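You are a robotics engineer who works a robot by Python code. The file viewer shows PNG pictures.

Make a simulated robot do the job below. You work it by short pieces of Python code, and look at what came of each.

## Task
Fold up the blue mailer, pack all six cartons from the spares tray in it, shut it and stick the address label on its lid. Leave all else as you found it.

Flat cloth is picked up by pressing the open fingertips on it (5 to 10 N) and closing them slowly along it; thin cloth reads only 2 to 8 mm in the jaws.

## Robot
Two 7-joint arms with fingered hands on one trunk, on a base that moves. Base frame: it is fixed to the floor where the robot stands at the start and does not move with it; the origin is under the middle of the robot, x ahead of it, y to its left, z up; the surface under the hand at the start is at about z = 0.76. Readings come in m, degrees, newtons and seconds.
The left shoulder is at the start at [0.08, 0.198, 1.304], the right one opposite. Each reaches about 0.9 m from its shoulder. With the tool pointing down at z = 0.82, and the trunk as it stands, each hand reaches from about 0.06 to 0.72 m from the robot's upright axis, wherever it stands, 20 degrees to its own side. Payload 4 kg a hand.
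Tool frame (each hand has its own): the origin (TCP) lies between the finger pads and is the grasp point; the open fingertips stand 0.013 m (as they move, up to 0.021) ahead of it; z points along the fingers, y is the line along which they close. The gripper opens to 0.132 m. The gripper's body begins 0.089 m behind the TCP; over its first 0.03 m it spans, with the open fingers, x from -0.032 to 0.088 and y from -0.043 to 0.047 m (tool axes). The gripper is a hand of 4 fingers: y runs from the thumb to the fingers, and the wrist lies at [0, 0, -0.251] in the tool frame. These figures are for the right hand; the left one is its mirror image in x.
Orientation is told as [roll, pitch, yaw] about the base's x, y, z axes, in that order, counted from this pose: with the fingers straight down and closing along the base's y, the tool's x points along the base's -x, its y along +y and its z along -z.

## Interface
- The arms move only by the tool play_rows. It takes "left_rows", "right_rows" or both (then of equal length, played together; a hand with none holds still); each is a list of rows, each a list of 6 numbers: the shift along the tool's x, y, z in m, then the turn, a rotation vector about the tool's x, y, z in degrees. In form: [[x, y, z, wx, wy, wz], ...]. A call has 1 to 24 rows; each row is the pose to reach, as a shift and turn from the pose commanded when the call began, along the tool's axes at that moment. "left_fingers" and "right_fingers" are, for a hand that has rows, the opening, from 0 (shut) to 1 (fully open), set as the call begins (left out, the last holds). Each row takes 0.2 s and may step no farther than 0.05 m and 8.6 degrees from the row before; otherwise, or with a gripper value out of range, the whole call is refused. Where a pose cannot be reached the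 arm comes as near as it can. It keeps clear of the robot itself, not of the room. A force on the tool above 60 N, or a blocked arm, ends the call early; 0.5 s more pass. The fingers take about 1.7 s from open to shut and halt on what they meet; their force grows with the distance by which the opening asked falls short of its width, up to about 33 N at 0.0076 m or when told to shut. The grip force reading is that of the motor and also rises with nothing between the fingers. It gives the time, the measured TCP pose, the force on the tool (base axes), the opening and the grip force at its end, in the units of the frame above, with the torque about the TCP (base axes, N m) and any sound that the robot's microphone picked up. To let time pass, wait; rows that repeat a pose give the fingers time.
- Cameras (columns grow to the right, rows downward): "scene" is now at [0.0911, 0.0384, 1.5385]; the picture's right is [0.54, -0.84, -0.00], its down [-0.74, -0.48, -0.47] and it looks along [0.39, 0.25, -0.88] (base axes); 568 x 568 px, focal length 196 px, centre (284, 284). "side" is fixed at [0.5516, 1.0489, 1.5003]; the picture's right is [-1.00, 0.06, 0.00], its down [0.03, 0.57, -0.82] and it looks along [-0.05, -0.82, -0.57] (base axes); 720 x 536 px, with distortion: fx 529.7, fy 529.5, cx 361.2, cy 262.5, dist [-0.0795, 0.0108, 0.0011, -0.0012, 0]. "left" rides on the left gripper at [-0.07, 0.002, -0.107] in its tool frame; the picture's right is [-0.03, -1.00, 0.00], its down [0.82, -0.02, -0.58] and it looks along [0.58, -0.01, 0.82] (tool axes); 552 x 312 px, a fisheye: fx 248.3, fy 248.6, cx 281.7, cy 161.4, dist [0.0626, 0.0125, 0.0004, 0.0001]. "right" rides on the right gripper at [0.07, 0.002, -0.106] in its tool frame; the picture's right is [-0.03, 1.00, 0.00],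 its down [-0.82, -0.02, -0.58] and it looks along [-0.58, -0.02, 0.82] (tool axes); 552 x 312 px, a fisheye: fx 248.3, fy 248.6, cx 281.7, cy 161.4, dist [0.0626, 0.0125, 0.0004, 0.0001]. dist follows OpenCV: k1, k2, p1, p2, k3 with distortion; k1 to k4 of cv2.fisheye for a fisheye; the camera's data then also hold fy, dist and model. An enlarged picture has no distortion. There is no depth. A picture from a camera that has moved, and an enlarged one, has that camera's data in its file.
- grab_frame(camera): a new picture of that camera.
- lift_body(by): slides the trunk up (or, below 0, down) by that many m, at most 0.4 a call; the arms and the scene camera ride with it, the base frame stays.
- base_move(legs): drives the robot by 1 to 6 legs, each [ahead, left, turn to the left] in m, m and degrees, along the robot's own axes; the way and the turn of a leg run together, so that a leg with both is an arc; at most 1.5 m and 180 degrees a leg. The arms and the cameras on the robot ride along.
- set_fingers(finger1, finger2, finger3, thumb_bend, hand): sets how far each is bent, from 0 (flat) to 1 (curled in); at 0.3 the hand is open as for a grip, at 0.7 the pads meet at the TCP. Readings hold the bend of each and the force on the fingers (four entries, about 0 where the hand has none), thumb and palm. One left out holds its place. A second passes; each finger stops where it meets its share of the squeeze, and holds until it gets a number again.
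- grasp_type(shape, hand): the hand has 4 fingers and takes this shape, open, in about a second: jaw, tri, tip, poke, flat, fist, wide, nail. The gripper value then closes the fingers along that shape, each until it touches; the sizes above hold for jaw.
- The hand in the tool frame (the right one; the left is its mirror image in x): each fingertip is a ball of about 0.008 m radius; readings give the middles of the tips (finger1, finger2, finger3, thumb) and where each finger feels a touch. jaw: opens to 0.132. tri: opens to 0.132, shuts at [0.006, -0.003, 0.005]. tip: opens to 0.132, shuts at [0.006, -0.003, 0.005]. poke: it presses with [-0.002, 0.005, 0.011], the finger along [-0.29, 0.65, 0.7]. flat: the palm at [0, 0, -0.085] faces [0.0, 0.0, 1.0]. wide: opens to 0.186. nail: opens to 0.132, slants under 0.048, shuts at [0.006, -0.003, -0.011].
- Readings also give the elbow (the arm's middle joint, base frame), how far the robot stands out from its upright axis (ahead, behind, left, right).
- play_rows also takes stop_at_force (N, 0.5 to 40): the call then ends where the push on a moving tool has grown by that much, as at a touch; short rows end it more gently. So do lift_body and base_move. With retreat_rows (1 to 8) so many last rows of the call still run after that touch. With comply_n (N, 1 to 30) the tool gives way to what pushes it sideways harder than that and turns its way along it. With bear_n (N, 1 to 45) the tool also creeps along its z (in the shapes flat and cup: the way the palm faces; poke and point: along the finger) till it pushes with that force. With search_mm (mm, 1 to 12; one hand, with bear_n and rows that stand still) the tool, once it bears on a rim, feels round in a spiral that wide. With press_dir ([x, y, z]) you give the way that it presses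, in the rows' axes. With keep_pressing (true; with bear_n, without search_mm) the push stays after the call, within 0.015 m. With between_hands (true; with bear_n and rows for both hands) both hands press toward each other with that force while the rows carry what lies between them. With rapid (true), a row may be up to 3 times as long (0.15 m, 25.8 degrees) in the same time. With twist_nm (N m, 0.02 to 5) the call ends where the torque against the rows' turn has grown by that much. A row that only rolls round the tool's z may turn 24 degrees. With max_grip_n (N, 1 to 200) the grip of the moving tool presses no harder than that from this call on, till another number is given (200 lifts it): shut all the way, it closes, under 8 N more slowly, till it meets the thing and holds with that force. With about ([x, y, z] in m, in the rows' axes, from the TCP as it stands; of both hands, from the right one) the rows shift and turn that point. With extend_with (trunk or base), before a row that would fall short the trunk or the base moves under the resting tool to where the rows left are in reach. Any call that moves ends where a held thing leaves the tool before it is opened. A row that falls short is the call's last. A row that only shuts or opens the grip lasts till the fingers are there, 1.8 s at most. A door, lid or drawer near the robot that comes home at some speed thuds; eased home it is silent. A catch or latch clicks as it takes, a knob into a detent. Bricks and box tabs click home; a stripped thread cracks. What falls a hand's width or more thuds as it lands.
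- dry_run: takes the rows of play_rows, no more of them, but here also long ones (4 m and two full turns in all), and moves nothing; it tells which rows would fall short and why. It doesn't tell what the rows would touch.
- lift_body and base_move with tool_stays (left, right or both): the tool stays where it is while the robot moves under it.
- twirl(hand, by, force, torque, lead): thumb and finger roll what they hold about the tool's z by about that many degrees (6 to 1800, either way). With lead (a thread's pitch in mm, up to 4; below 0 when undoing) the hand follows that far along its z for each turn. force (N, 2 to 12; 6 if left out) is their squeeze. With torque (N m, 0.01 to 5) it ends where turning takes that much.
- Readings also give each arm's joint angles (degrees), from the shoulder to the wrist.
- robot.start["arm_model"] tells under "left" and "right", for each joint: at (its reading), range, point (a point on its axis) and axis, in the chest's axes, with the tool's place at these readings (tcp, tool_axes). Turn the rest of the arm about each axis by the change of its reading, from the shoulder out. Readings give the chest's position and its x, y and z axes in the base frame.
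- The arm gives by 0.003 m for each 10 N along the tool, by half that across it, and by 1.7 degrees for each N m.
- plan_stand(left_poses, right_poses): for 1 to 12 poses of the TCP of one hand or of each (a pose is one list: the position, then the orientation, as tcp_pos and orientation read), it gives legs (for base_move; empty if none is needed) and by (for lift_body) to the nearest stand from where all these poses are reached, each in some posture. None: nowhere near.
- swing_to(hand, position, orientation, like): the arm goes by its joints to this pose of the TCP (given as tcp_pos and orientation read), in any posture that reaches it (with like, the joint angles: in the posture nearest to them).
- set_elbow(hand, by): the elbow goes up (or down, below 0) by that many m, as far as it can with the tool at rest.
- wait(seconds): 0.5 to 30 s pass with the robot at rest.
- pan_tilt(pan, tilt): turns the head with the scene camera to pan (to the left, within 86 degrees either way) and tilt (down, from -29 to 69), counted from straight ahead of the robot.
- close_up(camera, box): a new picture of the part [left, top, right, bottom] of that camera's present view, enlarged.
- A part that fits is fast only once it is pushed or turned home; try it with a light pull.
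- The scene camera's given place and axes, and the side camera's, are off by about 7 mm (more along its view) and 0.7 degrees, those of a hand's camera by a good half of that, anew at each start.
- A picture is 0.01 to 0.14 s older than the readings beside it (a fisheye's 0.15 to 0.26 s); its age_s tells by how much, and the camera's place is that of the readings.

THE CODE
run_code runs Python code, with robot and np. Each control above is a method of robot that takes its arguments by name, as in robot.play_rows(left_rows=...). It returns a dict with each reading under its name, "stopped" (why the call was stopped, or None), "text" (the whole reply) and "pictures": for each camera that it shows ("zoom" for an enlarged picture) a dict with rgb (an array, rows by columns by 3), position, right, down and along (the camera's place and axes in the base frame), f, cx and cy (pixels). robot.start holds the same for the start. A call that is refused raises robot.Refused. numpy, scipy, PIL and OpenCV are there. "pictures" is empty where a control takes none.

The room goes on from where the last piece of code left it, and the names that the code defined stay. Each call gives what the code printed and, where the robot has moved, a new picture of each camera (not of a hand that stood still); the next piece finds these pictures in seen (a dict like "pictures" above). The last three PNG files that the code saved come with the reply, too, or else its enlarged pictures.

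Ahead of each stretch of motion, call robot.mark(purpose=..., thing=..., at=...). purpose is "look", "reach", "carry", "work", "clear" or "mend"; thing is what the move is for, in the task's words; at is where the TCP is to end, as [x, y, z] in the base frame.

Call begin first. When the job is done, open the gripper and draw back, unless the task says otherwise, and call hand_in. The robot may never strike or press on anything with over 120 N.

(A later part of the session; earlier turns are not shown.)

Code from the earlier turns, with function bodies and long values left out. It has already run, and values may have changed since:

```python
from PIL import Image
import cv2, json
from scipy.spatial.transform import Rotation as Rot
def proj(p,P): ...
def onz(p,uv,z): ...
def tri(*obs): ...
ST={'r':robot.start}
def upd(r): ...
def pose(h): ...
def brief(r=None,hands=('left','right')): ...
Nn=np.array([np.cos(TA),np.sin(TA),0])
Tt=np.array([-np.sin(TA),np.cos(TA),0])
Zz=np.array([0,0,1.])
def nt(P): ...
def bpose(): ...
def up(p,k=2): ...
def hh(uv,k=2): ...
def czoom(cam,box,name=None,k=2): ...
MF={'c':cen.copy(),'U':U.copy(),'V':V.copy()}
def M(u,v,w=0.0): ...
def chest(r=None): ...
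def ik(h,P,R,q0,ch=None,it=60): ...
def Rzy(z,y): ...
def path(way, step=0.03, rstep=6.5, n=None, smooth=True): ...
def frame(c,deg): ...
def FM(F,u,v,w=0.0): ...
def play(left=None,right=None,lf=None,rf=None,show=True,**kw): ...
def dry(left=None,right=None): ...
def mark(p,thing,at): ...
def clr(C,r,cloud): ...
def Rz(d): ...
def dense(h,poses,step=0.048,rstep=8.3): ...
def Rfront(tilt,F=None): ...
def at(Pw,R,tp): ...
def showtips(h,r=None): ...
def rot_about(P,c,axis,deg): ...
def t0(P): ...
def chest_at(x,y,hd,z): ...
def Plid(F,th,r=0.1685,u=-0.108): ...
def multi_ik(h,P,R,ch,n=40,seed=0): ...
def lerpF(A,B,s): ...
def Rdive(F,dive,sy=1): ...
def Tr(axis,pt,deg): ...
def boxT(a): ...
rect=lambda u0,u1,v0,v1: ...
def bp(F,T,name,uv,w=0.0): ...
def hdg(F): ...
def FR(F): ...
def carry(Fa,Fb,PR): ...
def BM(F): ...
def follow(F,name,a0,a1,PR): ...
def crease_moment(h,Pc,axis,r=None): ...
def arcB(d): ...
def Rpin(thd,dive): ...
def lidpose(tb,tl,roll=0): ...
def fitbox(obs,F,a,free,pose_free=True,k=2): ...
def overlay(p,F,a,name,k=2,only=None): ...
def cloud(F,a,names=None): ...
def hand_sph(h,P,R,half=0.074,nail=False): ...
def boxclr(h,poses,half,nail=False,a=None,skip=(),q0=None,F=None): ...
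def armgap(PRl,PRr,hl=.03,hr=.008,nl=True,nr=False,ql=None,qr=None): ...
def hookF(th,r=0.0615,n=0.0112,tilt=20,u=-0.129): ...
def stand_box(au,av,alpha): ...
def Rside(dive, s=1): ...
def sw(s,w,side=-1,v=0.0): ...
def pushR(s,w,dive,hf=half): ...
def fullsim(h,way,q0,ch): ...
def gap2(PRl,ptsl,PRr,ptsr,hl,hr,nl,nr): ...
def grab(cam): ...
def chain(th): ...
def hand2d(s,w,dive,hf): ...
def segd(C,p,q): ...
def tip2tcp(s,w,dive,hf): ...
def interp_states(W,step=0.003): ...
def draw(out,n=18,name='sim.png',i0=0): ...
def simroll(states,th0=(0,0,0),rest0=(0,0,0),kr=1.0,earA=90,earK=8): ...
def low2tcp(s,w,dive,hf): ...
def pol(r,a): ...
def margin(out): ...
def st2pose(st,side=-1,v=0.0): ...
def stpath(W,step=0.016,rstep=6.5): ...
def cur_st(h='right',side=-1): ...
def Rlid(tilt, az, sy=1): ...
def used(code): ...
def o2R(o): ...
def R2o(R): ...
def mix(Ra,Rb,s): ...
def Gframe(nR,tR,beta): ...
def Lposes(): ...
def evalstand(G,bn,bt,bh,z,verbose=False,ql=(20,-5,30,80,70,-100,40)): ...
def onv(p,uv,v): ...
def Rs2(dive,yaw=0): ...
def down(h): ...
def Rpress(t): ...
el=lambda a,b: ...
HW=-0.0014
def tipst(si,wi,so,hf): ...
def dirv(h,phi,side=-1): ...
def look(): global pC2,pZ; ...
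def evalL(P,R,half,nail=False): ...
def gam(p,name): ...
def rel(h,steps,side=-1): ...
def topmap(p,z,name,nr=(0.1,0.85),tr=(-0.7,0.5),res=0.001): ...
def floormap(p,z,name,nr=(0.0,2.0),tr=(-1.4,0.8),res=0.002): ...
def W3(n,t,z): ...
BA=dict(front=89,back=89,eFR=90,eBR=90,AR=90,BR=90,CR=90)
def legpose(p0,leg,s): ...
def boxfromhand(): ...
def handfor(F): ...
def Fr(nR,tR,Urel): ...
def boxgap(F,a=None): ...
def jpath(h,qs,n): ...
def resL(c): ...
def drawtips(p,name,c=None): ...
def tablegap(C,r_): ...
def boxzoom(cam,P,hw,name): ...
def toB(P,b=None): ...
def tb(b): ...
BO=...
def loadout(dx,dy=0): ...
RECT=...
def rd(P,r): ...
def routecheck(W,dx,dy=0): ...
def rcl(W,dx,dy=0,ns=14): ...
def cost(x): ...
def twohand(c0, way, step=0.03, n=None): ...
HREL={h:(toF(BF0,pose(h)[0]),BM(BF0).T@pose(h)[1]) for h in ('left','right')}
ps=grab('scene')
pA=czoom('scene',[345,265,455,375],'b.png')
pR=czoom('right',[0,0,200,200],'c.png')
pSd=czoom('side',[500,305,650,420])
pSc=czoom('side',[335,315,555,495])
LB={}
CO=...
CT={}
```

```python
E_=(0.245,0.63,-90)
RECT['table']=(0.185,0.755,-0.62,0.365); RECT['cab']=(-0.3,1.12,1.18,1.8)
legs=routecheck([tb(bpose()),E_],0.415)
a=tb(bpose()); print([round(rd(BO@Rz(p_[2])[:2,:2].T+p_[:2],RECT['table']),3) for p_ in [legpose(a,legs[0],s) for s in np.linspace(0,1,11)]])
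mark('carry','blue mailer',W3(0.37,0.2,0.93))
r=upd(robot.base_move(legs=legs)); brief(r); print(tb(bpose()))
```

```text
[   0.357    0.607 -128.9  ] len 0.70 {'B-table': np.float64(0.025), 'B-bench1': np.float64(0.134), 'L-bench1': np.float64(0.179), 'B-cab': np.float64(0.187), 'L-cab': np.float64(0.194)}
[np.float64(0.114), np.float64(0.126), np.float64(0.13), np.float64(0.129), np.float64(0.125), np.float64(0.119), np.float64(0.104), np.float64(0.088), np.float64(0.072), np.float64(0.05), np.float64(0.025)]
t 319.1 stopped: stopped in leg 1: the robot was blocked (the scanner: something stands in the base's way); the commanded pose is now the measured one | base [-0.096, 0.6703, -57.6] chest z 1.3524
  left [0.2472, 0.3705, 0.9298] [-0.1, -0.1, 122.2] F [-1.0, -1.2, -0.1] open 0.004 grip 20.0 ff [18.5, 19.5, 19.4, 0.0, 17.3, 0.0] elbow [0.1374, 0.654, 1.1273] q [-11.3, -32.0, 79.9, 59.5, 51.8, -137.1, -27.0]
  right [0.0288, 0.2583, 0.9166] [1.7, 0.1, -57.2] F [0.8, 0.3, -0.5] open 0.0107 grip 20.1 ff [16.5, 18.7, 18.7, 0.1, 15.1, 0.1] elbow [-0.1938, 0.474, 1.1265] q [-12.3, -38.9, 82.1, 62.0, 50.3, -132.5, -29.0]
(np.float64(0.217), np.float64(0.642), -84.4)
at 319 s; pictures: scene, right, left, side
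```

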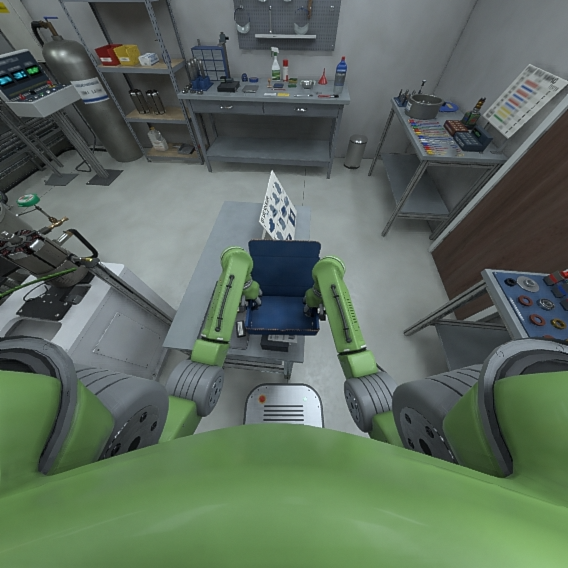

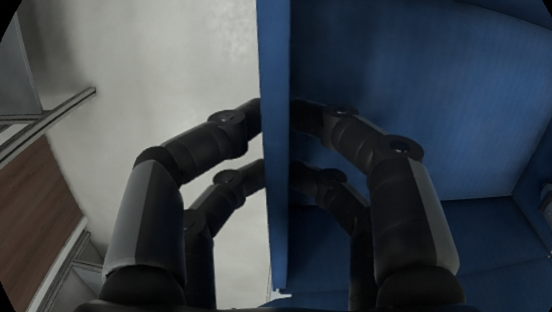

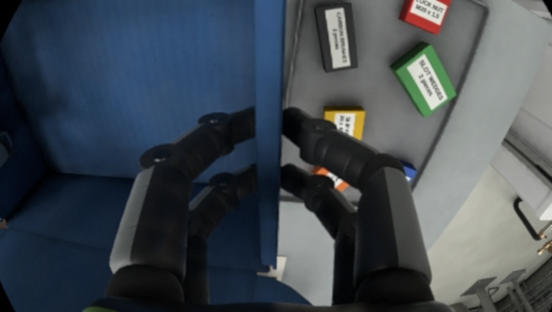

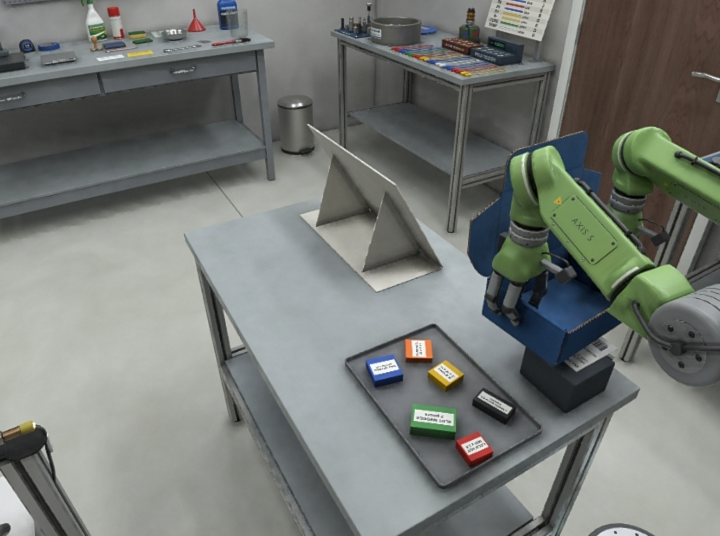

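```python
FE=frame(W3(0.263,0.095,0.7635),26.8); MF.update(FE)
BA.update(AL=90,BL=90,CL=90,eFL=90,eBL=90,dL=0,dR=0,tuck=0)
def ppose(F,a,name,pt,z,y):
    T=boxT(a)[name]; Q=BM(F)@T[:3,:3]; return F['c']+BM(F)@(T@np.r_[pt,1.])[:3], Rzy(Q@np.array(z,float),Q@np.array(y,float))
def flap_pose(s,al,dv,sy,d=0.042,a_=0.113,back=0.0,F=None,ba=None):
    n='dL' if s>0 else 'dR'; a=dict(ba or BA); a[n]=al; z=np.array([-s*np.cos(np.radians(dv)),-np.sin(np.radians(dv)),0])
    return ppose(F or MF,a,n,np.array([s*(0.114+d),0.157+a_,HW])-(0.005+back)*z,z,[0,0,sy])
def tuck_pose(ta,gam_,sy,lid=None,d=0.052,u0=0.0,back=0.0,F=None,ba=None):
    a=dict(ba or BA); a['tuck']=ta
    if lid is not None: a['lid']=lid
    g=np.radians(gam_); z=np.array([0,-np.cos(g),-np.sin(g)])
    return ppose(F or MF,a,'tuck',np.array([u0,0.317+d,HW])-(0.005+back)*z,z,[0,-np.sin(g)*sy,np.cos(g)*sy])
def chz(z): c,Rc=chest(); c=c.copy(); c[2]=z; return c,Rc
def feas(h,P,R,z,tag=''):
    qs=multi_ik(h,P,R,chz(z),n=14); print(tag,h,'z%.2f'%z,[np.round(q).astype(int).tolist() for q in qs])
for z in (1.35,1.28):
    for sy in (1,-1):
        for al in (0,125):
            feas('left',*flap_pose(1,al,65,sy),z,'Lflap %d sy%d'%(al,sy)); feas('right',*flap_pose(-1,al,65,sy),z,'Rflap %d sy%d'%(al,sy))
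        for ta,g in ((0,25),(100,-15)):
            feas('left',*tuck_pose(ta,g,sy),z,'tuck %d sy%d'%(ta,sy))
        feas('right',M(-0.115,0,0.03),Rzy(np.cos(np.radians(30))*MF['U']-np.sin(np.radians(30))*Zz,sy*MF['V']),z,'holder sy%d'%sy)
```

```text
Lflap 0 sy1 left z1.35 [[4, 58, -4, 40, 160, 127, -51], [4, 56, 1, 37, 69, -126, -141]]
Rflap 0 sy1 right z1.35 [[9, 41, 5, 59, 152, 140, -48], [9, 46, -5, 66, 81, -141, -119]]
Lflap 125 sy1 left z1.35 [[-21, 28, 7, 81, 115, 129, 87], [-21, 6, 83, 2, 10, -94, -10]]
Rflap 125 sy1 right z1.35 [[-20, 26, 7, 85, 108, 136, 90], [-20, 21, 18, 78, 29, -134, 12]]
tuck 0 sy1 left z1.35 [[-24, 33, 21, 70, 125, 131, -33], [-24, 30, 30, 63, 39, -128, -119]]
tuck 100 sy1 left z1.35 [[-35, -42, 95, 20, 68, 35, 101], [-35, -6, 5, 100, 110, 40, 49], [-35, -42, 94, 22, -93, -35, -63], [-35, -14, 20, 91, -52, -39, -107]]
holder sy1 right z1.35 [[18, 25, 16, 21, -155, 104, 117], [18, 31, -4, 40, 92, -108, 8]]
Lflap 0 sy-1 left z1.35 [[4, 62, -12, 45, 159, 127, 129], [4, 55, 24, 3, 59, -110, 25]]
Rflap 0 sy-1 right z1.35 [[9, 44, -1, 63, 152, 141, 131], [9, 31, 55, 2, 62, -113, 35]]
Lflap 125 sy-1 left z1.35 [[-21, 6, 83, 2, 10, -94, 170], [-21, 17, 30, 65, 119, 123, -88]]
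Rflap 125 sy-1 right z1.35 [[-20, 14, 32, 68, 112, 130, -84], [-20, 20, 20, 77, 29, -134, -168]]
tuck 0 sy-1 left z1.35 [[-24, 44, -2, 85, 122, 136, 144], [-24, 51, -16, 92, 45, -136, 66]]
tuck 100 sy-1 left z1.35 [[-35, -42, 94, 22, -93, -35, 117], [-35, -14, 20, 91, 108, 39, -127], [-35, -2, -2, 104, -49, -40, 69], [-35, -42, 90, 27, 73, 34, -84]]
holder sy-1 right z1.35 [[18, 27, 5, 34, -156, 107, -61], [18, 30, -2, 39, 92, -108, -172], [18, 65, -26, 2, 87, -90, 158]]
Lflap 0 sy1 left z1.28 [[4, 58, -1, 49, 148, 146, -59], [4, 60, -5, 51, 85, -147, -121]]
Rflap 0 sy1 right z1.28 [[9, 42, 13, 61, 137, 160, -61], [9, 46, 3, 67, 102, -164, -95]]
Lflap 125 sy1 left z1.28 [[-21, 30, 15, 82, 102, 146, 72], [-21, 9, 89, 2, 15, -105, -8], [-21, 29, 16, 81, 39, -146, 9]]
Rflap 125 sy1 right z1.28 [[-20, 27, 16, 84, 91, 156, 71], [-20, 16, 39, 67, 37, -146, 18]]
tuck 0 sy1 left z1.28 [[-24, 39, 25, 68, 115, 146, -44], [-24, 35, 35, 61, 48, -141, -111]]
tuck 100 sy1 left z1.28 [[-35, -48, 94, 41, 94, 35, 71], [-35, -8, 12, 107, 120, 49, 31], [-35, -48, 95, 41, -69, -35, -91]]
holder sy1 right z1.28 [[18, 9, 35, 34, -161, 116, 125], [18, 17, 12, 55, 100, -121, 29]]
Lflap 0 sy-1 left z1.28 [[4, 59, -1, 49, 147, 146, 121], [4, 52, 37, 2, 66, -122, 35]]
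Rflap 0 sy-1 right z1.28 [[9, 38, 21, 55, 140, 156, 122], [9, 31, 63, 2, 69, -125, 45]]
Lflap 125 sy-1 left z1.28 [[-21, 8, 89, 2, 15, -105, 172], [-21, 19, 39, 64, 109, 137, -100], [-21, 27, 21, 78, 38, -144, -172]]
Rflap 125 sy-1 right z1.28 [[-20, 15, 41, 66, 101, 145, -98], [-20, 24, 23, 79, 42, -153, -157]]
tuck 0 sy-1 left z1.28 [[-24, 51, -1, 86, 108, 154, 129], [-24, 53, -6, 88, 58, -154, 79]]
tuck 100 sy-1 left z1.28 [[-35, -48, 95, 41, -69, -35, 89], [-35, -17, 30, 96, 118, 47, -145], [-35, -48, 94, 41, 94, 35, -109]]
holder sy-1 right z1.28 [[18, 13, 21, 48, -162, 119, -54], [18, 28, -13, 70, 101, -122, -148]]
at 319 s; pictures: none, as the robot has not moved
```

```python
def box_from(h):
    P,R=pose(h); Q=R@HREL[h][1].T; return P-Q@HREL[h][0],Q
for h in ('left','right'):
    c,Q=box_from(h); print(h,nt(c),np.round(Rot.from_matrix(Q@BM(FE).T).as_rotvec(degrees=True)@BM(FE),2))
cl,Ql=box_from('left'); cr,Qr=box_from('right'); Fh=frame((cl+cr)/2,np.degrees(np.arctan2((Ql+Qr)[1,0],(Ql+Qr)[0,0])))
p=czoom('side',[440,120,700,380]); overlay(p,Fh,BA,'a.png',only=['base','front','back','lid','tuck','dL','dR','AL','AR'])
p2=czoom('scene',[215,225,355,365]); overlay(p2,Fh,BA,'b.png',only=['base','front','back','lid','tuck','dL','dR','AL','AR'])
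```

```text
left [0.262 0.229 0.885] [-0.08  0.5   5.37]
right [0.263 0.231 0.879] [ 0.19 -0.21  5.57]
at 319 s; pictures: a.png, b.png
```

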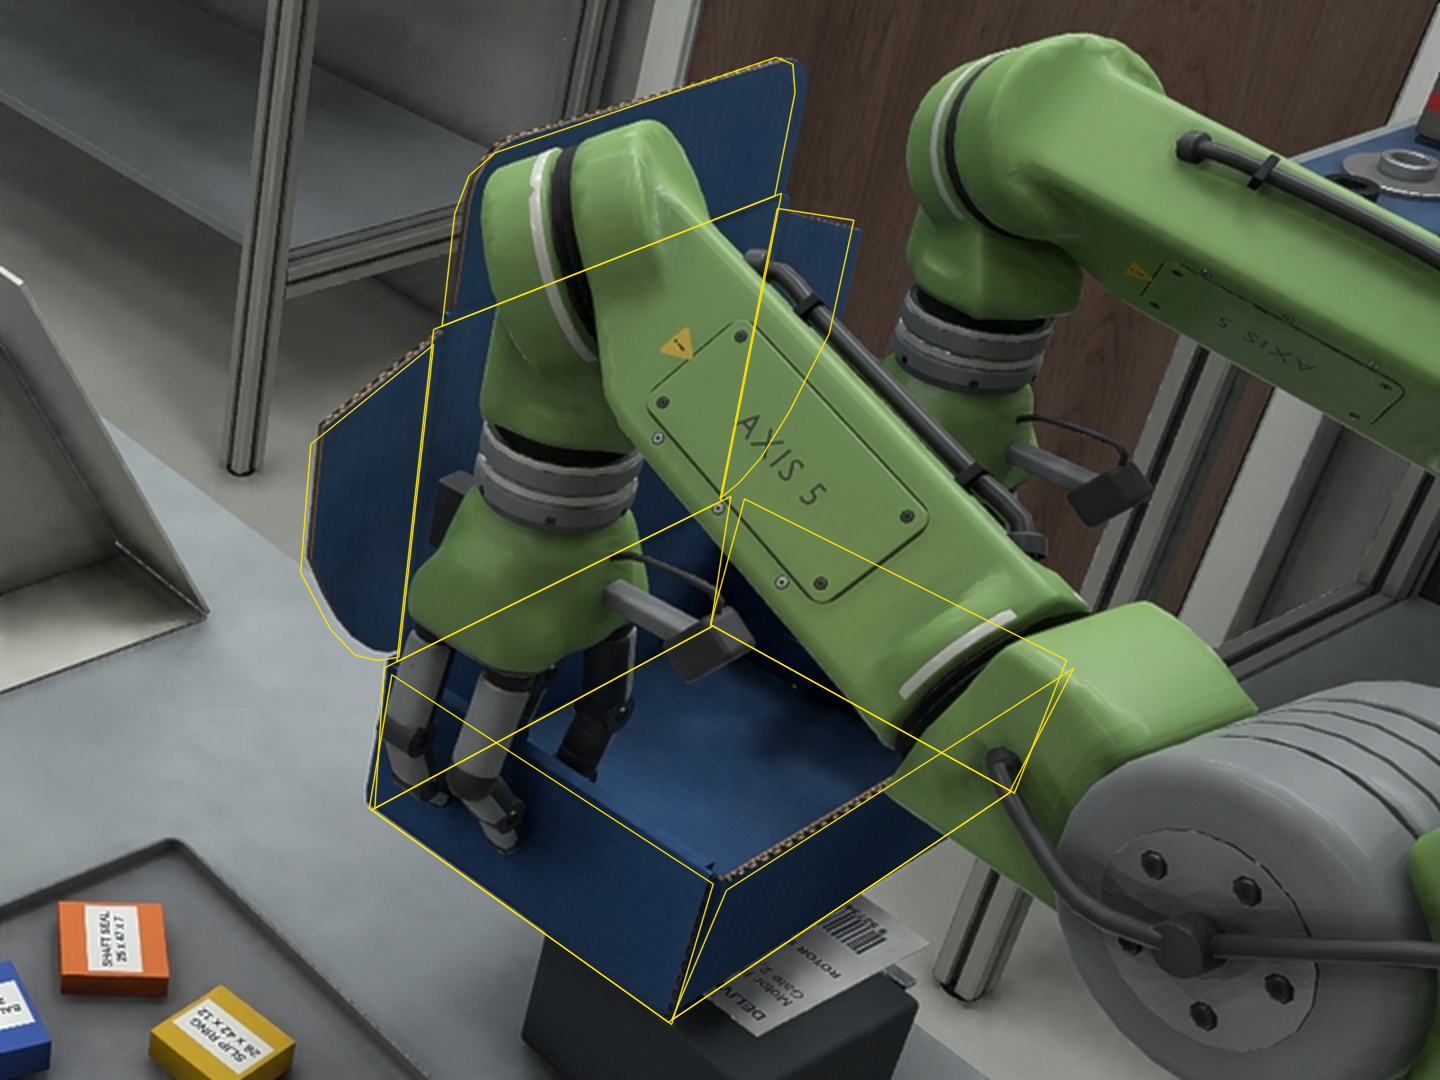

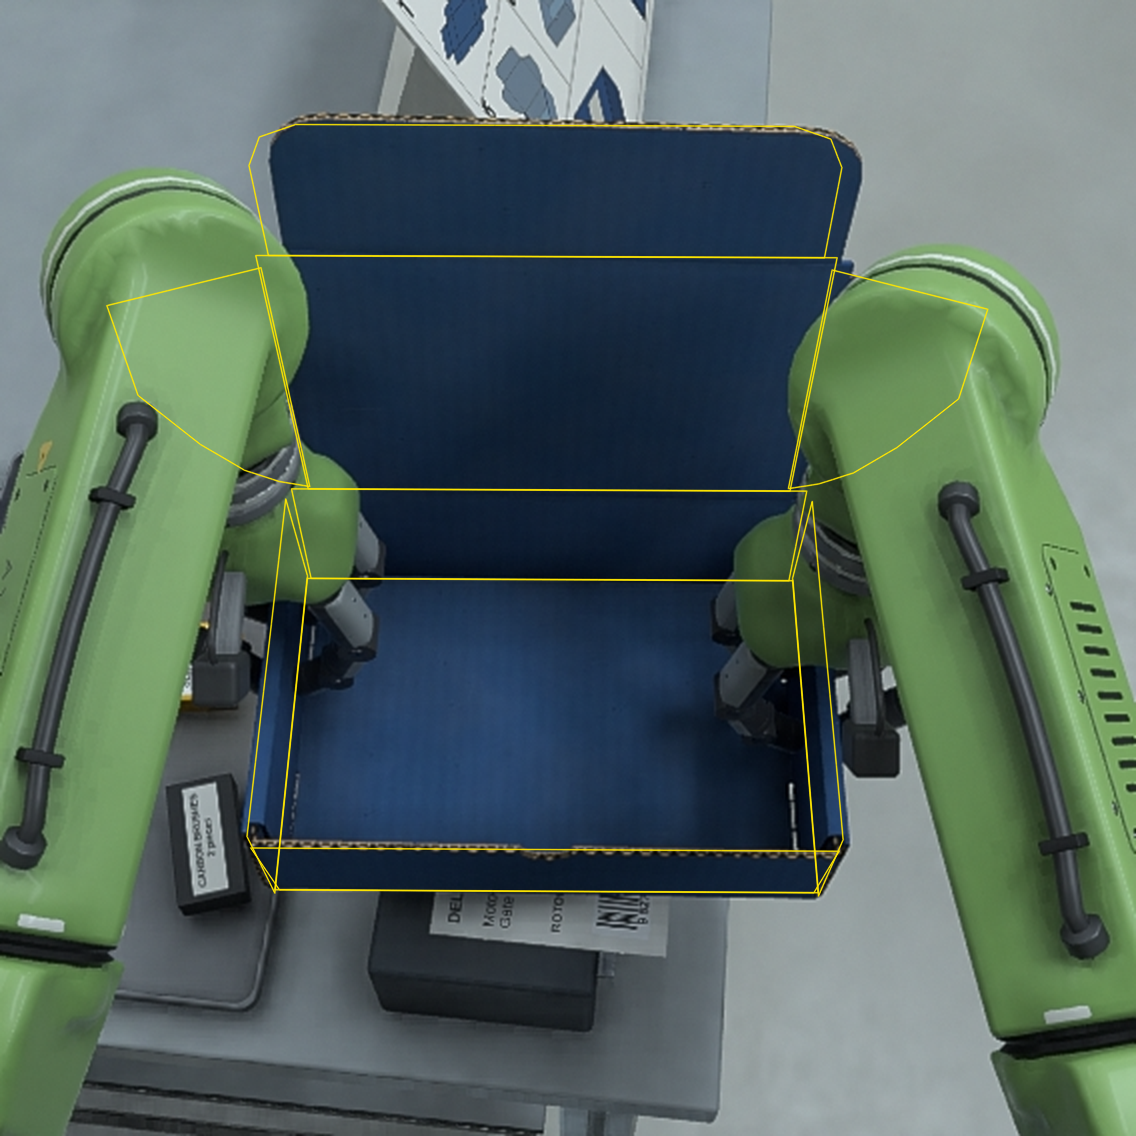

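```python
rows={}
for h in ('left','right'):
    P,R=pose(h); Pe=FM(FE,*HREL[h][0]); Re=BM(FE)@HREL[h][1]; d=Pe-P; dh=d*[1,1,0]
    way=[(P,R),(P+0.55*dh-0.008*Zz,mix(R,Re,0.6)),(P+0.9*dh+0.35*d[2]*Zz,Re),(Pe+0.02*Zz,Re)]
    rows[h]=path(way,n=7)+[(Pe+0.008*Zz,Re),(Pe+0.002*Zz,Re),(Pe,Re)]
    print(h,np.round([nt(p_-(Pe-FE['c'])) for p_,_ in rows[h]],3).tolist())
dry(rows['left'],rows['right'])
mark('carry','blue mailer',rows['left'][-1][0])
r=play(left=rows['left'],right=rows['right']); showtips('left'); showtips('right')
```

```text
left [[0.263, 0.21, 0.885], [0.263, 0.182, 0.882], [0.263, 0.154, 0.877], [0.263, 0.127, 0.862], [0.263, 0.108, 0.841], [0.263, 0.099, 0.815], [0.263, 0.095, 0.784], [0.263, 0.095, 0.772], [0.263, 0.095, 0.766], [0.263, 0.095, 0.764]]
right [[0.264, 0.192, 0.878], [0.264, 0.167, 0.875], [0.263, 0.143, 0.869], [0.263, 0.12, 0.854], [0.263, 0.106, 0.835], [0.263, 0.098, 0.812], [0.263, 0.095, 0.784], [0.263, 0.095, 0.772], [0.263, 0.095, 0.766], [0.263, 0.095, 0.764]]
every row is in reach
left fingertips at the last pose, as now bent (base frame): [[0.295, 0.251, 0.802], [0.311, 0.219, 0.802], [0.328, 0.228, 0.802], [0.312, 0.26, 0.802]]
right fingertips at the last pose, as now bent (base frame): [[0.082, 0.168, 0.799], [0.098, 0.135, 0.799], [0.081, 0.127, 0.796], [0.065, 0.16, 0.797]]
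t 321.4 stopped: None | base [-0.096, 0.6703, -57.6] chest z 1.3534
  left [0.3122, 0.2412, 0.8065] [0.8, -0.1, 117.0] F [-4.9, -2.3, -0.1] open 0.0036 grip 19.5 ff [20.2, 19.6, 18.9, 0.0, 16.6, 0.0] elbow [0.194, 0.5231, 1.118] q [-9.5, 16.9, 35.5, 33.3, 33.0, -103.3, -53.7]
  right [0.0841, 0.1478, 0.8021] [1.8, 0.1, -62.7] F [3.8, 2.6, -0.7] open 0.011 grip 19.8 ff [16.9, 20.9, 16.5, 0.0, 16.8, 0.0] elbow [-0.1166, 0.3826, 1.1026] q [-7.3, 0.9, 48.7, 38.0, 35.1, -105.5, -44.3]
  TEXT: left joints allow a turn about the tool's z of: [120.0, -230.0] | right joints allow a turn about the tool's z of: [220.0, -130.0] | stops so far: 4
  tips [[0.1139, 0.0023, 0.0394], [0.1137, 0.0383, 0.0383], [0.132, 0.0391, 0.0375], [0.1323, 0.0017, 0.0373]] F(uvw) [-5.4 -0.2 -0.1] ff [20.2, 19.6, 18.9, 0.0, 16.6, 0.0]
  touch [[-0.0182, 0.0061, 0.0051], [0.0177, 0.0062, 0.0054], [0.0178, -0.003, 0.0055], [-0.0182, -0.0032, 0.0047]]
  tips [[-0.1135, -0.0171, 0.0358], [-0.1134, 0.0192, 0.036], [-0.1325, 0.0188, 0.0334], [-0.1321, -0.0173, 0.0351]] F(uvw) [ 4.6 -0.6 -0.7] ff [16.9, 20.9, 16.5, 0.0, 16.8, 0.0]
  touch [[0.0179, 0.0026, 0.0028], [-0.018, 0.0033, 0.0031], [-0.0182, -0.0061, 0.0052], [0.018, -0.006, 0.0043]]
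at 321 s; pictures: scene, right, left, side
```

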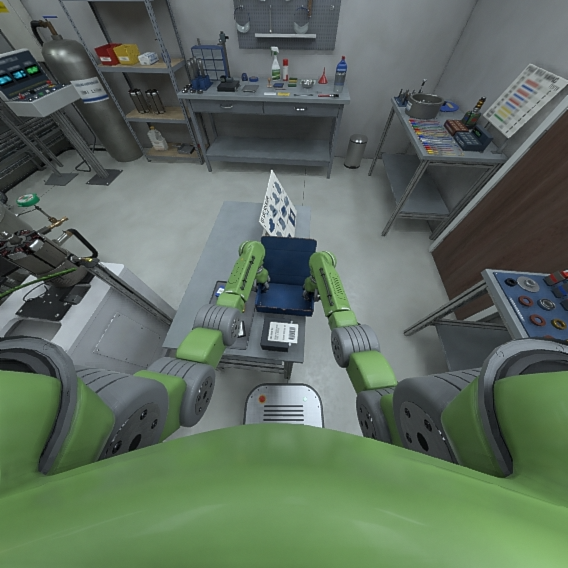

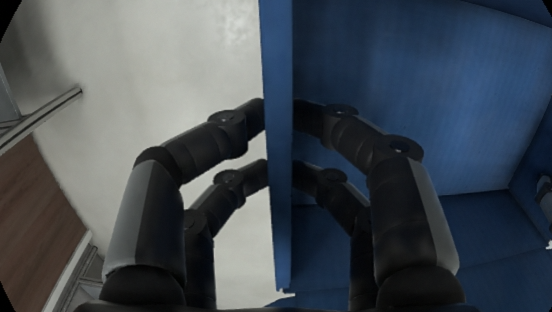

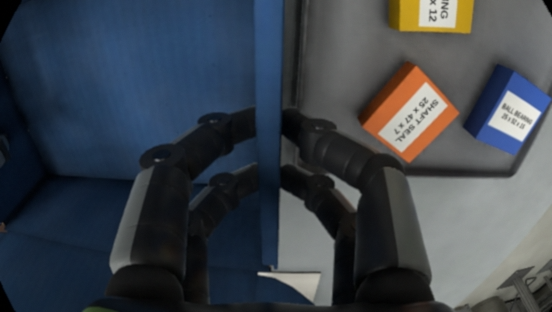

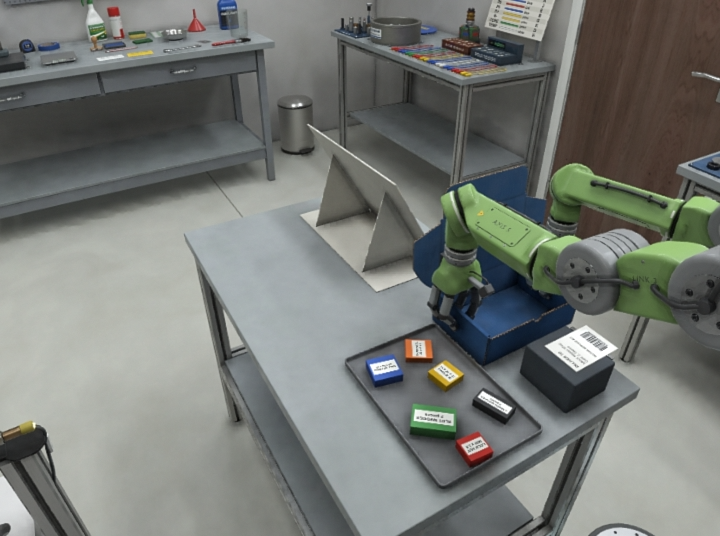

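```python
p=czoom('side',[405,270,585,405]); overlay(p,FE,BA,'a.png',only=['base','front','AL','dL'])
def tmap(p,z,nr,tr,res=0.00035):
    tt=np.arange(tr[1],tr[0],-res); nn=np.arange(nr[1],nr[0],-res); TT,NN=np.meshgrid(tt,nn)
    P=NN[...,None]*Nn+TT[...,None]*Tt+np.array([0,0,z]); uv=proj(p,P.reshape(-1,3)).reshape(*TT.shape,2).astype(np.float32)
    im=cv2.remap(np.ascontiguousarray(p['rgb']),uv[...,0],uv[...,1],cv2.INTER_CUBIC); im=np.clip((im/255.)**0.7*330,0,255).astype(np.uint8)
    for t in np.arange(np.ceil(tr[0]*50)/50,tr[1],0.02):
        x=int((tr[1]-t)/res); cv2.line(im,(x,0),(x,12),(255,255,0),1); cv2.putText(im,'%.2f'%t,(x+2,22),0,0.4,(255,0,0),1)
    for n in np.arange(np.ceil(nr[0]*50)/50,nr[1],0.02):
        y=int((nr[1]-n)/res); cv2.line(im,(0,y),(12,y),(255,255,0),1); cv2.putText(im,'%.2f'%n,(14,y+3),0,0.4,(255,0,0),1)
    return im
Image.fromarray(tmap(pA,0.773,(0.38,0.64),(0.01,0.37))).save('b.png'); Image.fromarray(tmap(pSc,0.773,(0.38,0.64),(0.01,0.37))).save('c.png')
```

```text
at 321 s; pictures: a.png, b.png, c.png
```

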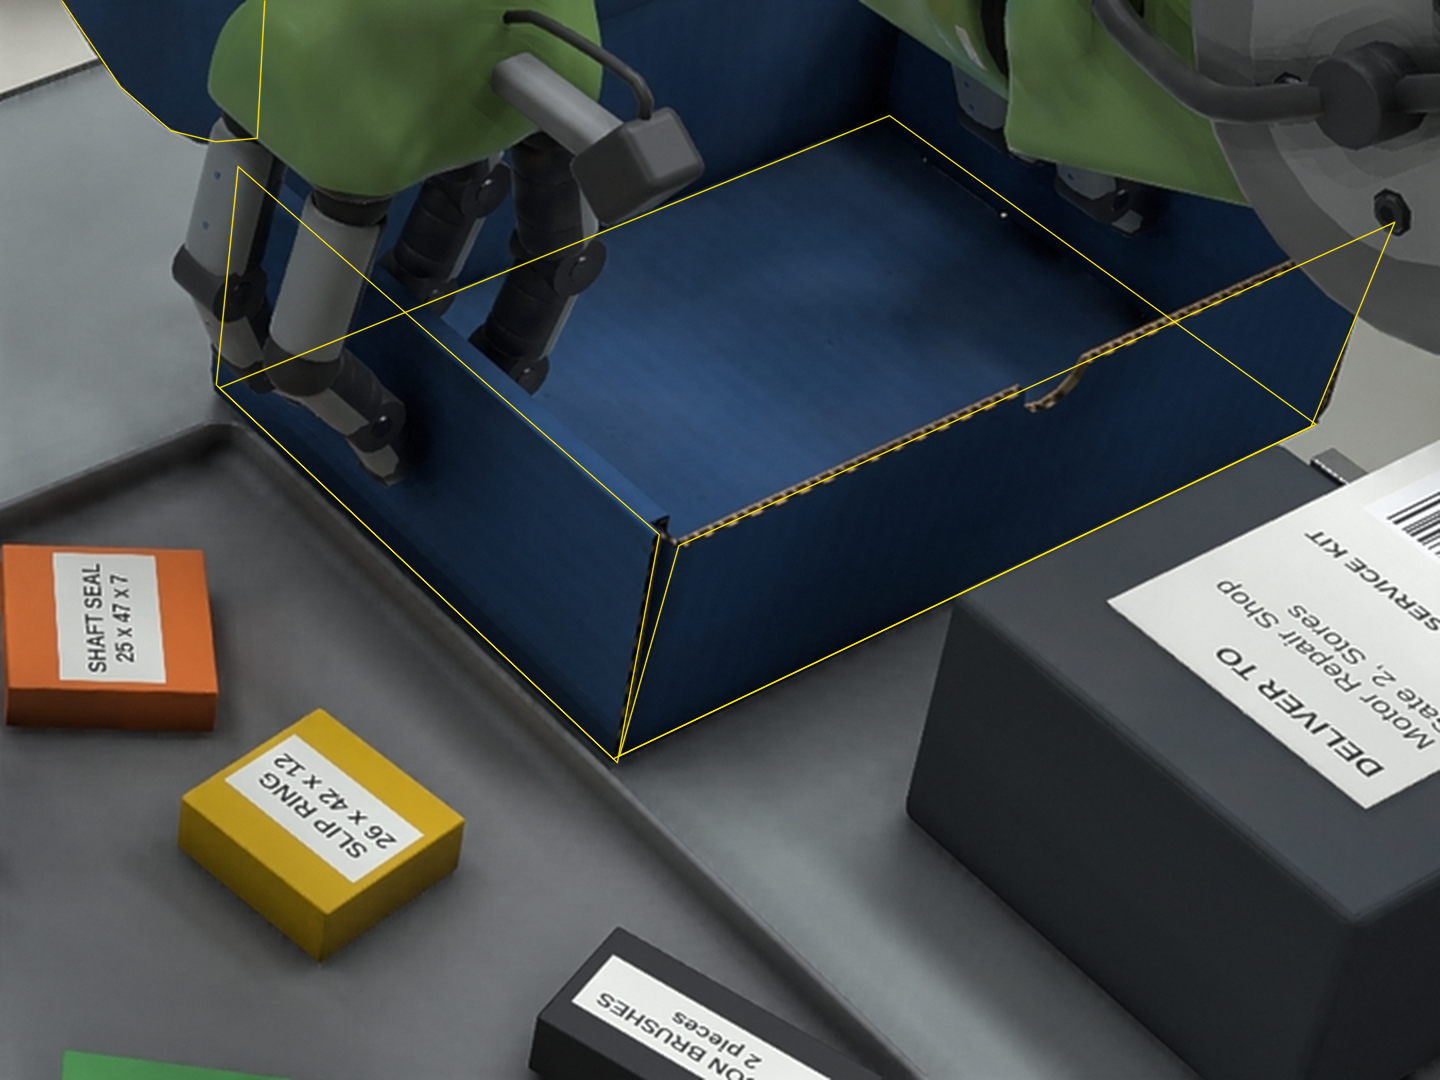

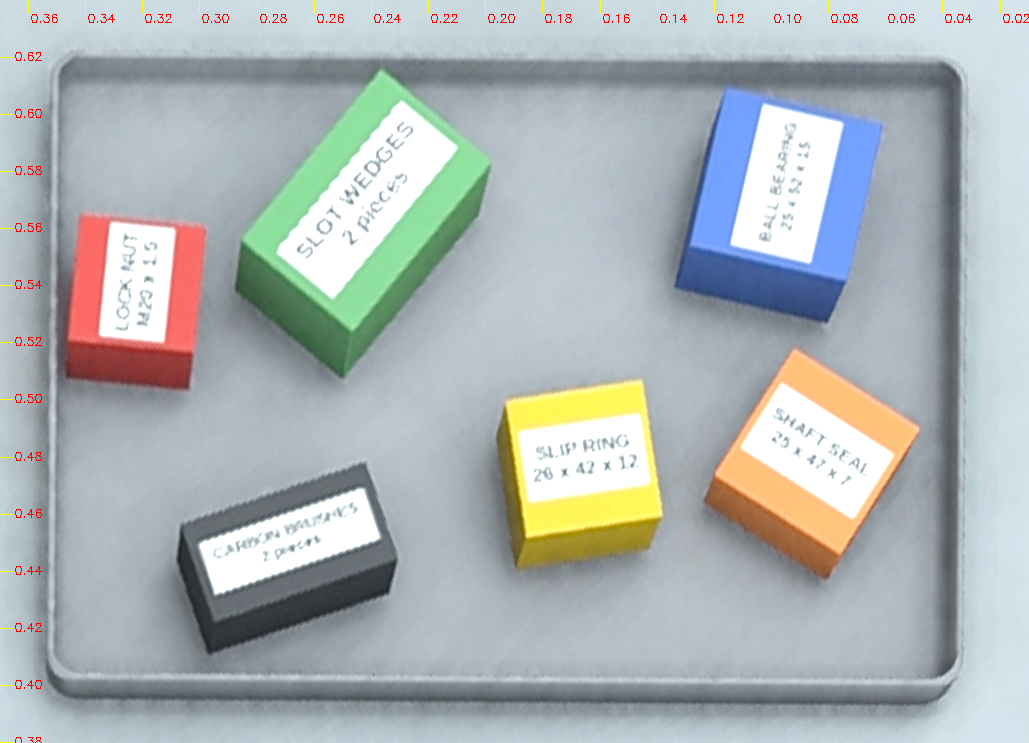

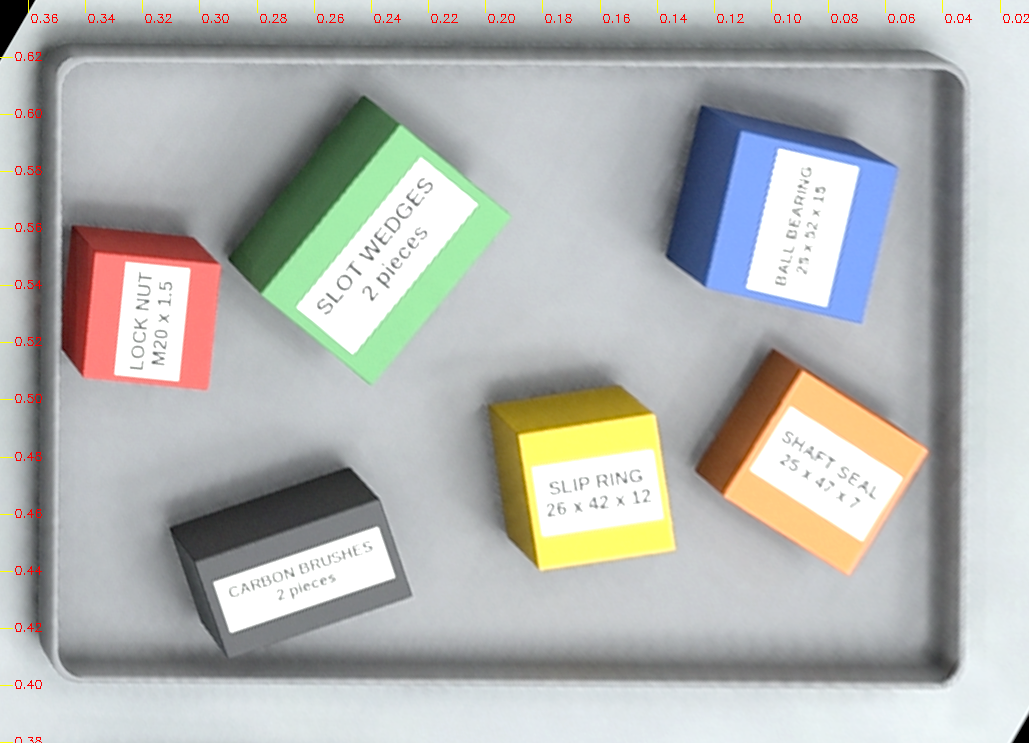

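```python
def drawC(p,name,k=2,keys=None):
    im=np.ascontiguousarray(np.array(up(p,k)))
    for key,c in CT.items():
        if keys and key not in keys: continue
        X=c['X'].copy(); X[:,2]=c['c'][2]
        if ((X-p['position'])@p['along']).min()<0.01: continue
        cv2.polylines(im,[np.round(((proj(p,X)+.5)*k-.5)*8).astype(np.int32)],True,(255,0,255),1,cv2.LINE_AA,3)
    Image.fromarray(im).save(name)
pl=czoom('left',[345,0,552,180]); drawC(pl,'a.png')
def Rv_(ydeg): a=np.radians(ydeg); return Rzy(-Zz,np.cos(a)*Nn+np.sin(a)*Tt)
ZT=0.7635  # tray floor
PK={'green':(229.9,0.050,0.0,0),'blue':(257.5,0.055,-0.076,0),'orange':(237.0,0.052,0.075,0),'yellow':(280.4,0.047,-0.076,'blue'),'black':(197,0.031,0.0,'green'),'red':(178,0.043,0.075,'orange')}
def pickpose(k):
    c=CT[k]['c']; h=c[2]-ZT; zt=max(ZT+0.0095,c[2]-0.007)   # tip centre height
    if k=='red': zt=c[2]-0.005
    return np.array([c[0],c[1],zt+0.005]),Rv_(PK[k][0])
for k in PK:
    P,R=pickpose(k); C,r_=hand_sph('left',P,R,PK[k][1]/2+0.008+0.007)
    X=np.stack([C@Nn,C@Tt,C[:,2]],1); d={}
    for nm,lo,hi in [('rimN',(0.400,0.032,0.76),(0.403,0.3525,0.773)),('rimF',(0.618,0.032,0.76),(0.621,0.3525,0.773)),('rimR',(0.4,0.032,0.76),(0.621,0.035,0.773)),('rimL',(0.4,0.3495,0.76),(0.621,0.3525,0.773)),('disp',(0.198,0.226,0.76),(0.338,0.343,0.837))]:
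        d[nm]=(np.linalg.norm(X-np.clip(X,lo,hi),axis=1)-r_).min()
    for k2 in list(PK)[list(PK).index(k)+1:]:
        c=CT[k2]; A=np.stack([Rv_(c['a1'])[:,1],Rv_(c['a1']+90)[:,1],Zz],1); Y=(C-c['c'])@A; lo=np.array([-c['l1']/2,-c['l2']/2,-0.03]); hi=np.array([c['l1']/2,c['l2']/2,0]); d[k2]=(np.linalg.norm(Y-np.clip(Y,lo,hi),axis=1)-r_).min()
    d['box']=min(clr(C,r_,c_) for c_ in cloud(FE,BA).values())
    q,e=ik('left',P,R,ST['r']['left_joint angles']); print(k,nt(P),np.round(q).astype(int),'e%.3f'%e,{a:round(b,4) for a,b in d.items() if b<0.03})
```

```text
green [0.558 0.243 0.784] [  16  -23   56   55   34 -108  -28] e0.000 {'rimF': np.float64(0.0132), 'yellow': np.float64(0.0285), 'red': np.float64(0.0137)}
blue [0.566 0.098 0.781] [ 11  18  35  27  29 -95   0] e0.000 {'rimF': np.float64(0.0175), 'rimR': np.float64(0.0103)}
orange [0.478 0.086 0.778] [  1  17  35  28  29 -96 -10] e0.000 {'rimN': np.float64(0.029), 'rimR': np.float64(-0.0015), 'yellow': np.float64(0.006)}
yellow [0.474 0.168 0.78 ] [   1  -10   56   39   32 -102   35] e0.000 {'black': np.float64(0.0207)}
black [0.446 0.272 0.783] [  -2  -34   58   66   35 -108  -43] e0.000 {'rimN': np.float64(0.0019), 'red': np.float64(0.0275)}
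red [0.533 0.322 0.782] [  17  -39   54   74   35 -109  -80] e0.000 {'rimL': np.float64(0.001)}
at 321 s; pictures: a.png
```

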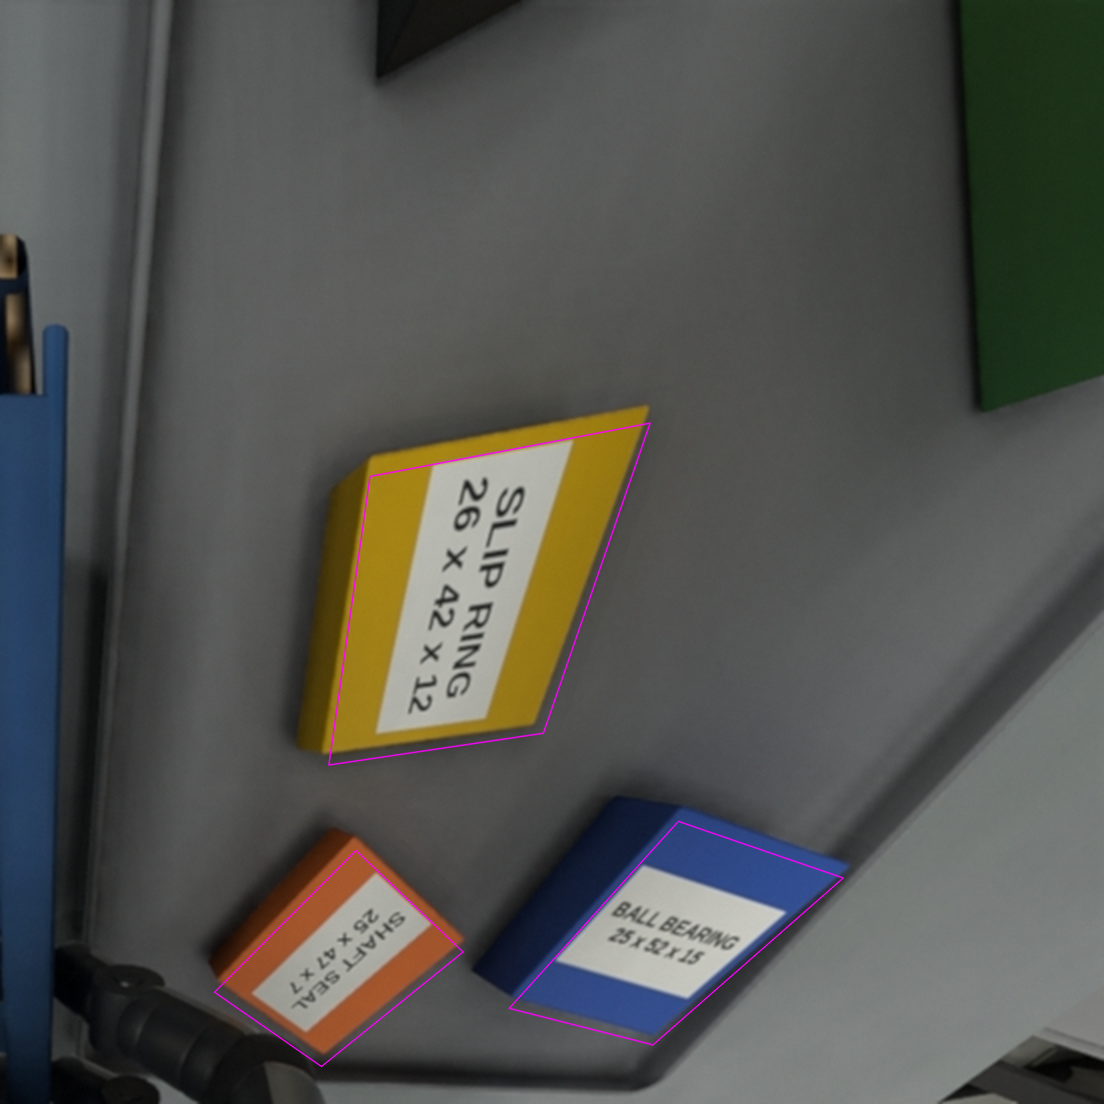

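```python
PK['orange']=(327.0,0.052,0.075,0)
Pl,Rl=pose('left'); Pr,Rr=pose('right')
mark('clear','blue mailer',Pl+0.06*Zz)
r=play(left=[(Pl-0.001*Zz,Rl),(Pl-0.001*Zz,Rl)],right=[(Pr-0.001*Zz,Rr),(Pr-0.001*Zz,Rr)],lf=0.067/0.186,rf=0.19); showtips('left'); showtips('right')
```

```text
t 323.0 stopped: None | base [-0.096, 0.6703, -57.6] chest z 1.3534
  left [0.3116, 0.2402, 0.8053] [0.6, 0.0, 116.8] F [-0.4, -0.1, -0.8] open 0.0658 grip 0.1 ff [0.0, 0.0, 0.1, 0.0, 0.0, 0.1] elbow [0.1951, 0.5171, 1.1195] q [-9.6, 17.1, 35.2, 33.2, 32.7, -103.1, -53.8]
  right [0.0829, 0.1474, 0.8006] [1.9, 0.0, -62.8] F [0.2, -0.1, 0.3] open 0.0363 grip 0.0 ff [0.1, 0.0, 0.0, 0.0, 0.1, 0.0] elbow [-0.118, 0.3788, 1.1026] q [-7.1, 1.0, 48.5, 38.0, 35.0, -105.3, -44.5]
  TEXT: left joints allow a turn about the tool's z of: [120.0, -230.0] | right joints allow a turn about the tool's z of: [220.0, -130.0] | stops so far: 4
  tips [[0.0828, 0.0035, 0.0369], [0.0827, 0.0395, 0.0374], [0.1634, 0.0399, 0.037], [0.1642, 0.0029, 0.0361]] F(uvw) [-0.4 -0.1 -0.8] ff [0.0, 0.0, 0.1, 0.0, 0.0, 0.1]
  tips [[-0.0963, -0.0174, 0.0324], [-0.0958, 0.0182, 0.0338], [-0.1472, 0.0187, 0.032], [-0.1475, -0.0169, 0.0312]] F(uvw) [0.1 0.2 0.3] ff [0.1, 0.0, 0.0, 0.0, 0.1, 0.0]
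at 323 s; pictures: scene, right, left, side
```

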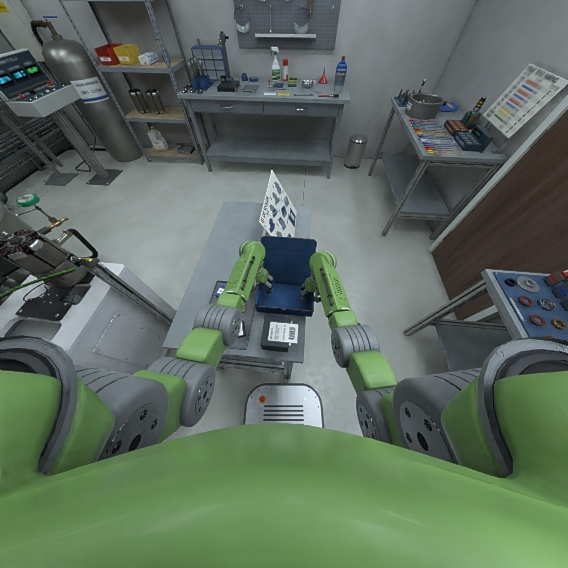

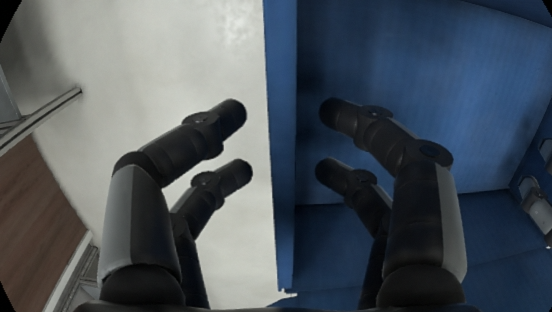

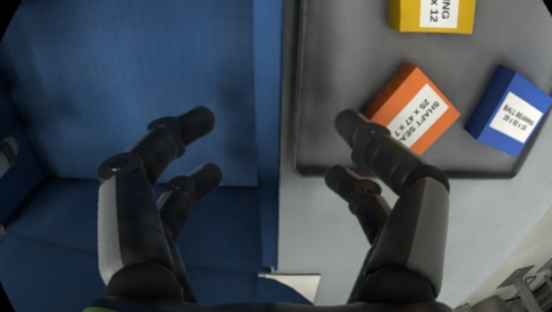

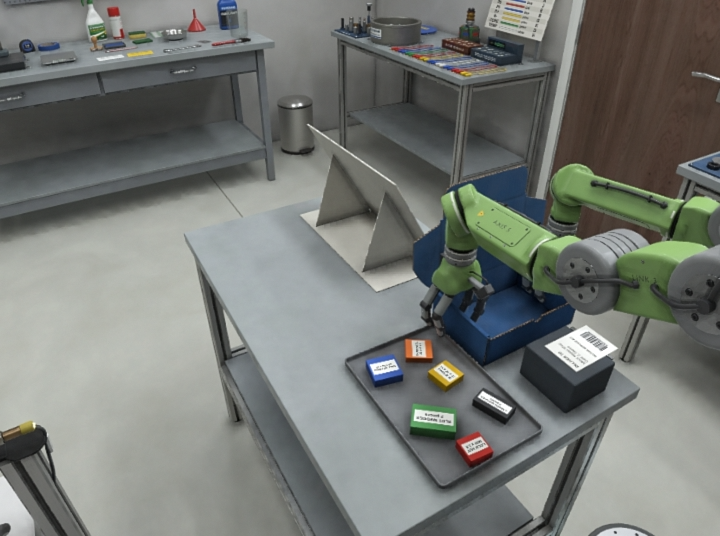

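```python
BF=dict(FE); MF.update(BF)
Pl,Rl=pose('left'); Pr,Rr=pose('right')
Pg,Rg=pickpose('green')
L=path([(Pl,Rl),(Pl+0.05*Zz+0.003*Tt,Rl),(Pl+0.066*Zz+0.04*Nn+0.04*Tt,mix(Rl,Rg,.25)),(Pg+0.06*Zz-0.02*Nn-0.02*Tt,mix(Rl,Rg,.93)),(Pg+0.028*Zz,Rg)],n=14)
Pp,Rp=flap_pose(-1,0,65,1,back=0.06)
Rr_=path([(Pr,Rr),(Pr+0.06*Zz,Rr),(M(-0.165,-0.005,0.19),mix(Rr,Rp,.45)),(M(-0.182,0.04,0.245),mix(Rr,Rp,.85)),(Pp,Rp)],n=16)
L=path([(Pl,Rl)]+L,n=16,smooth=False)
print(len(dense('left',L)),len(dense('right',Rr_)))
oL=boxclr('left',L,0.041); oR=boxclr('right',Rr_,0.026); dry(L,Rr_)
```

```text
16 16
dL20 dL22 CL27 BL21 BL19 BL20 BL22 AL29 BL39 AL51 AL64 AL77 AL91 AL103 AL113 AL121 | q [  16  -25   62   56   37 -113  -25] err 0.000
CR14 AR20 BR34 BR48 dR60 dR60 dR59 dR57 dR54 dR51 dR48 dR45 dR41 dR36 dR27 dR34 | q [  11   31   42   32   80 -140 -124] err 0.000
every row is in reach
left fingertips at the last pose, as now bent (base frame): [[0.362, 0.433, 0.808], [0.397, 0.425, 0.808], [0.416, 0.504, 0.809], [0.381, 0.513, 0.809]]
right fingertips at the last pose, as now bent (base frame): [[0.049, 0.05, 0.998], [0.078, 0.064, 1.013], [0.101, 0.019, 1.011], [0.072, 0.005, 0.995]]
at 323 s; pictures: scene, side
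```

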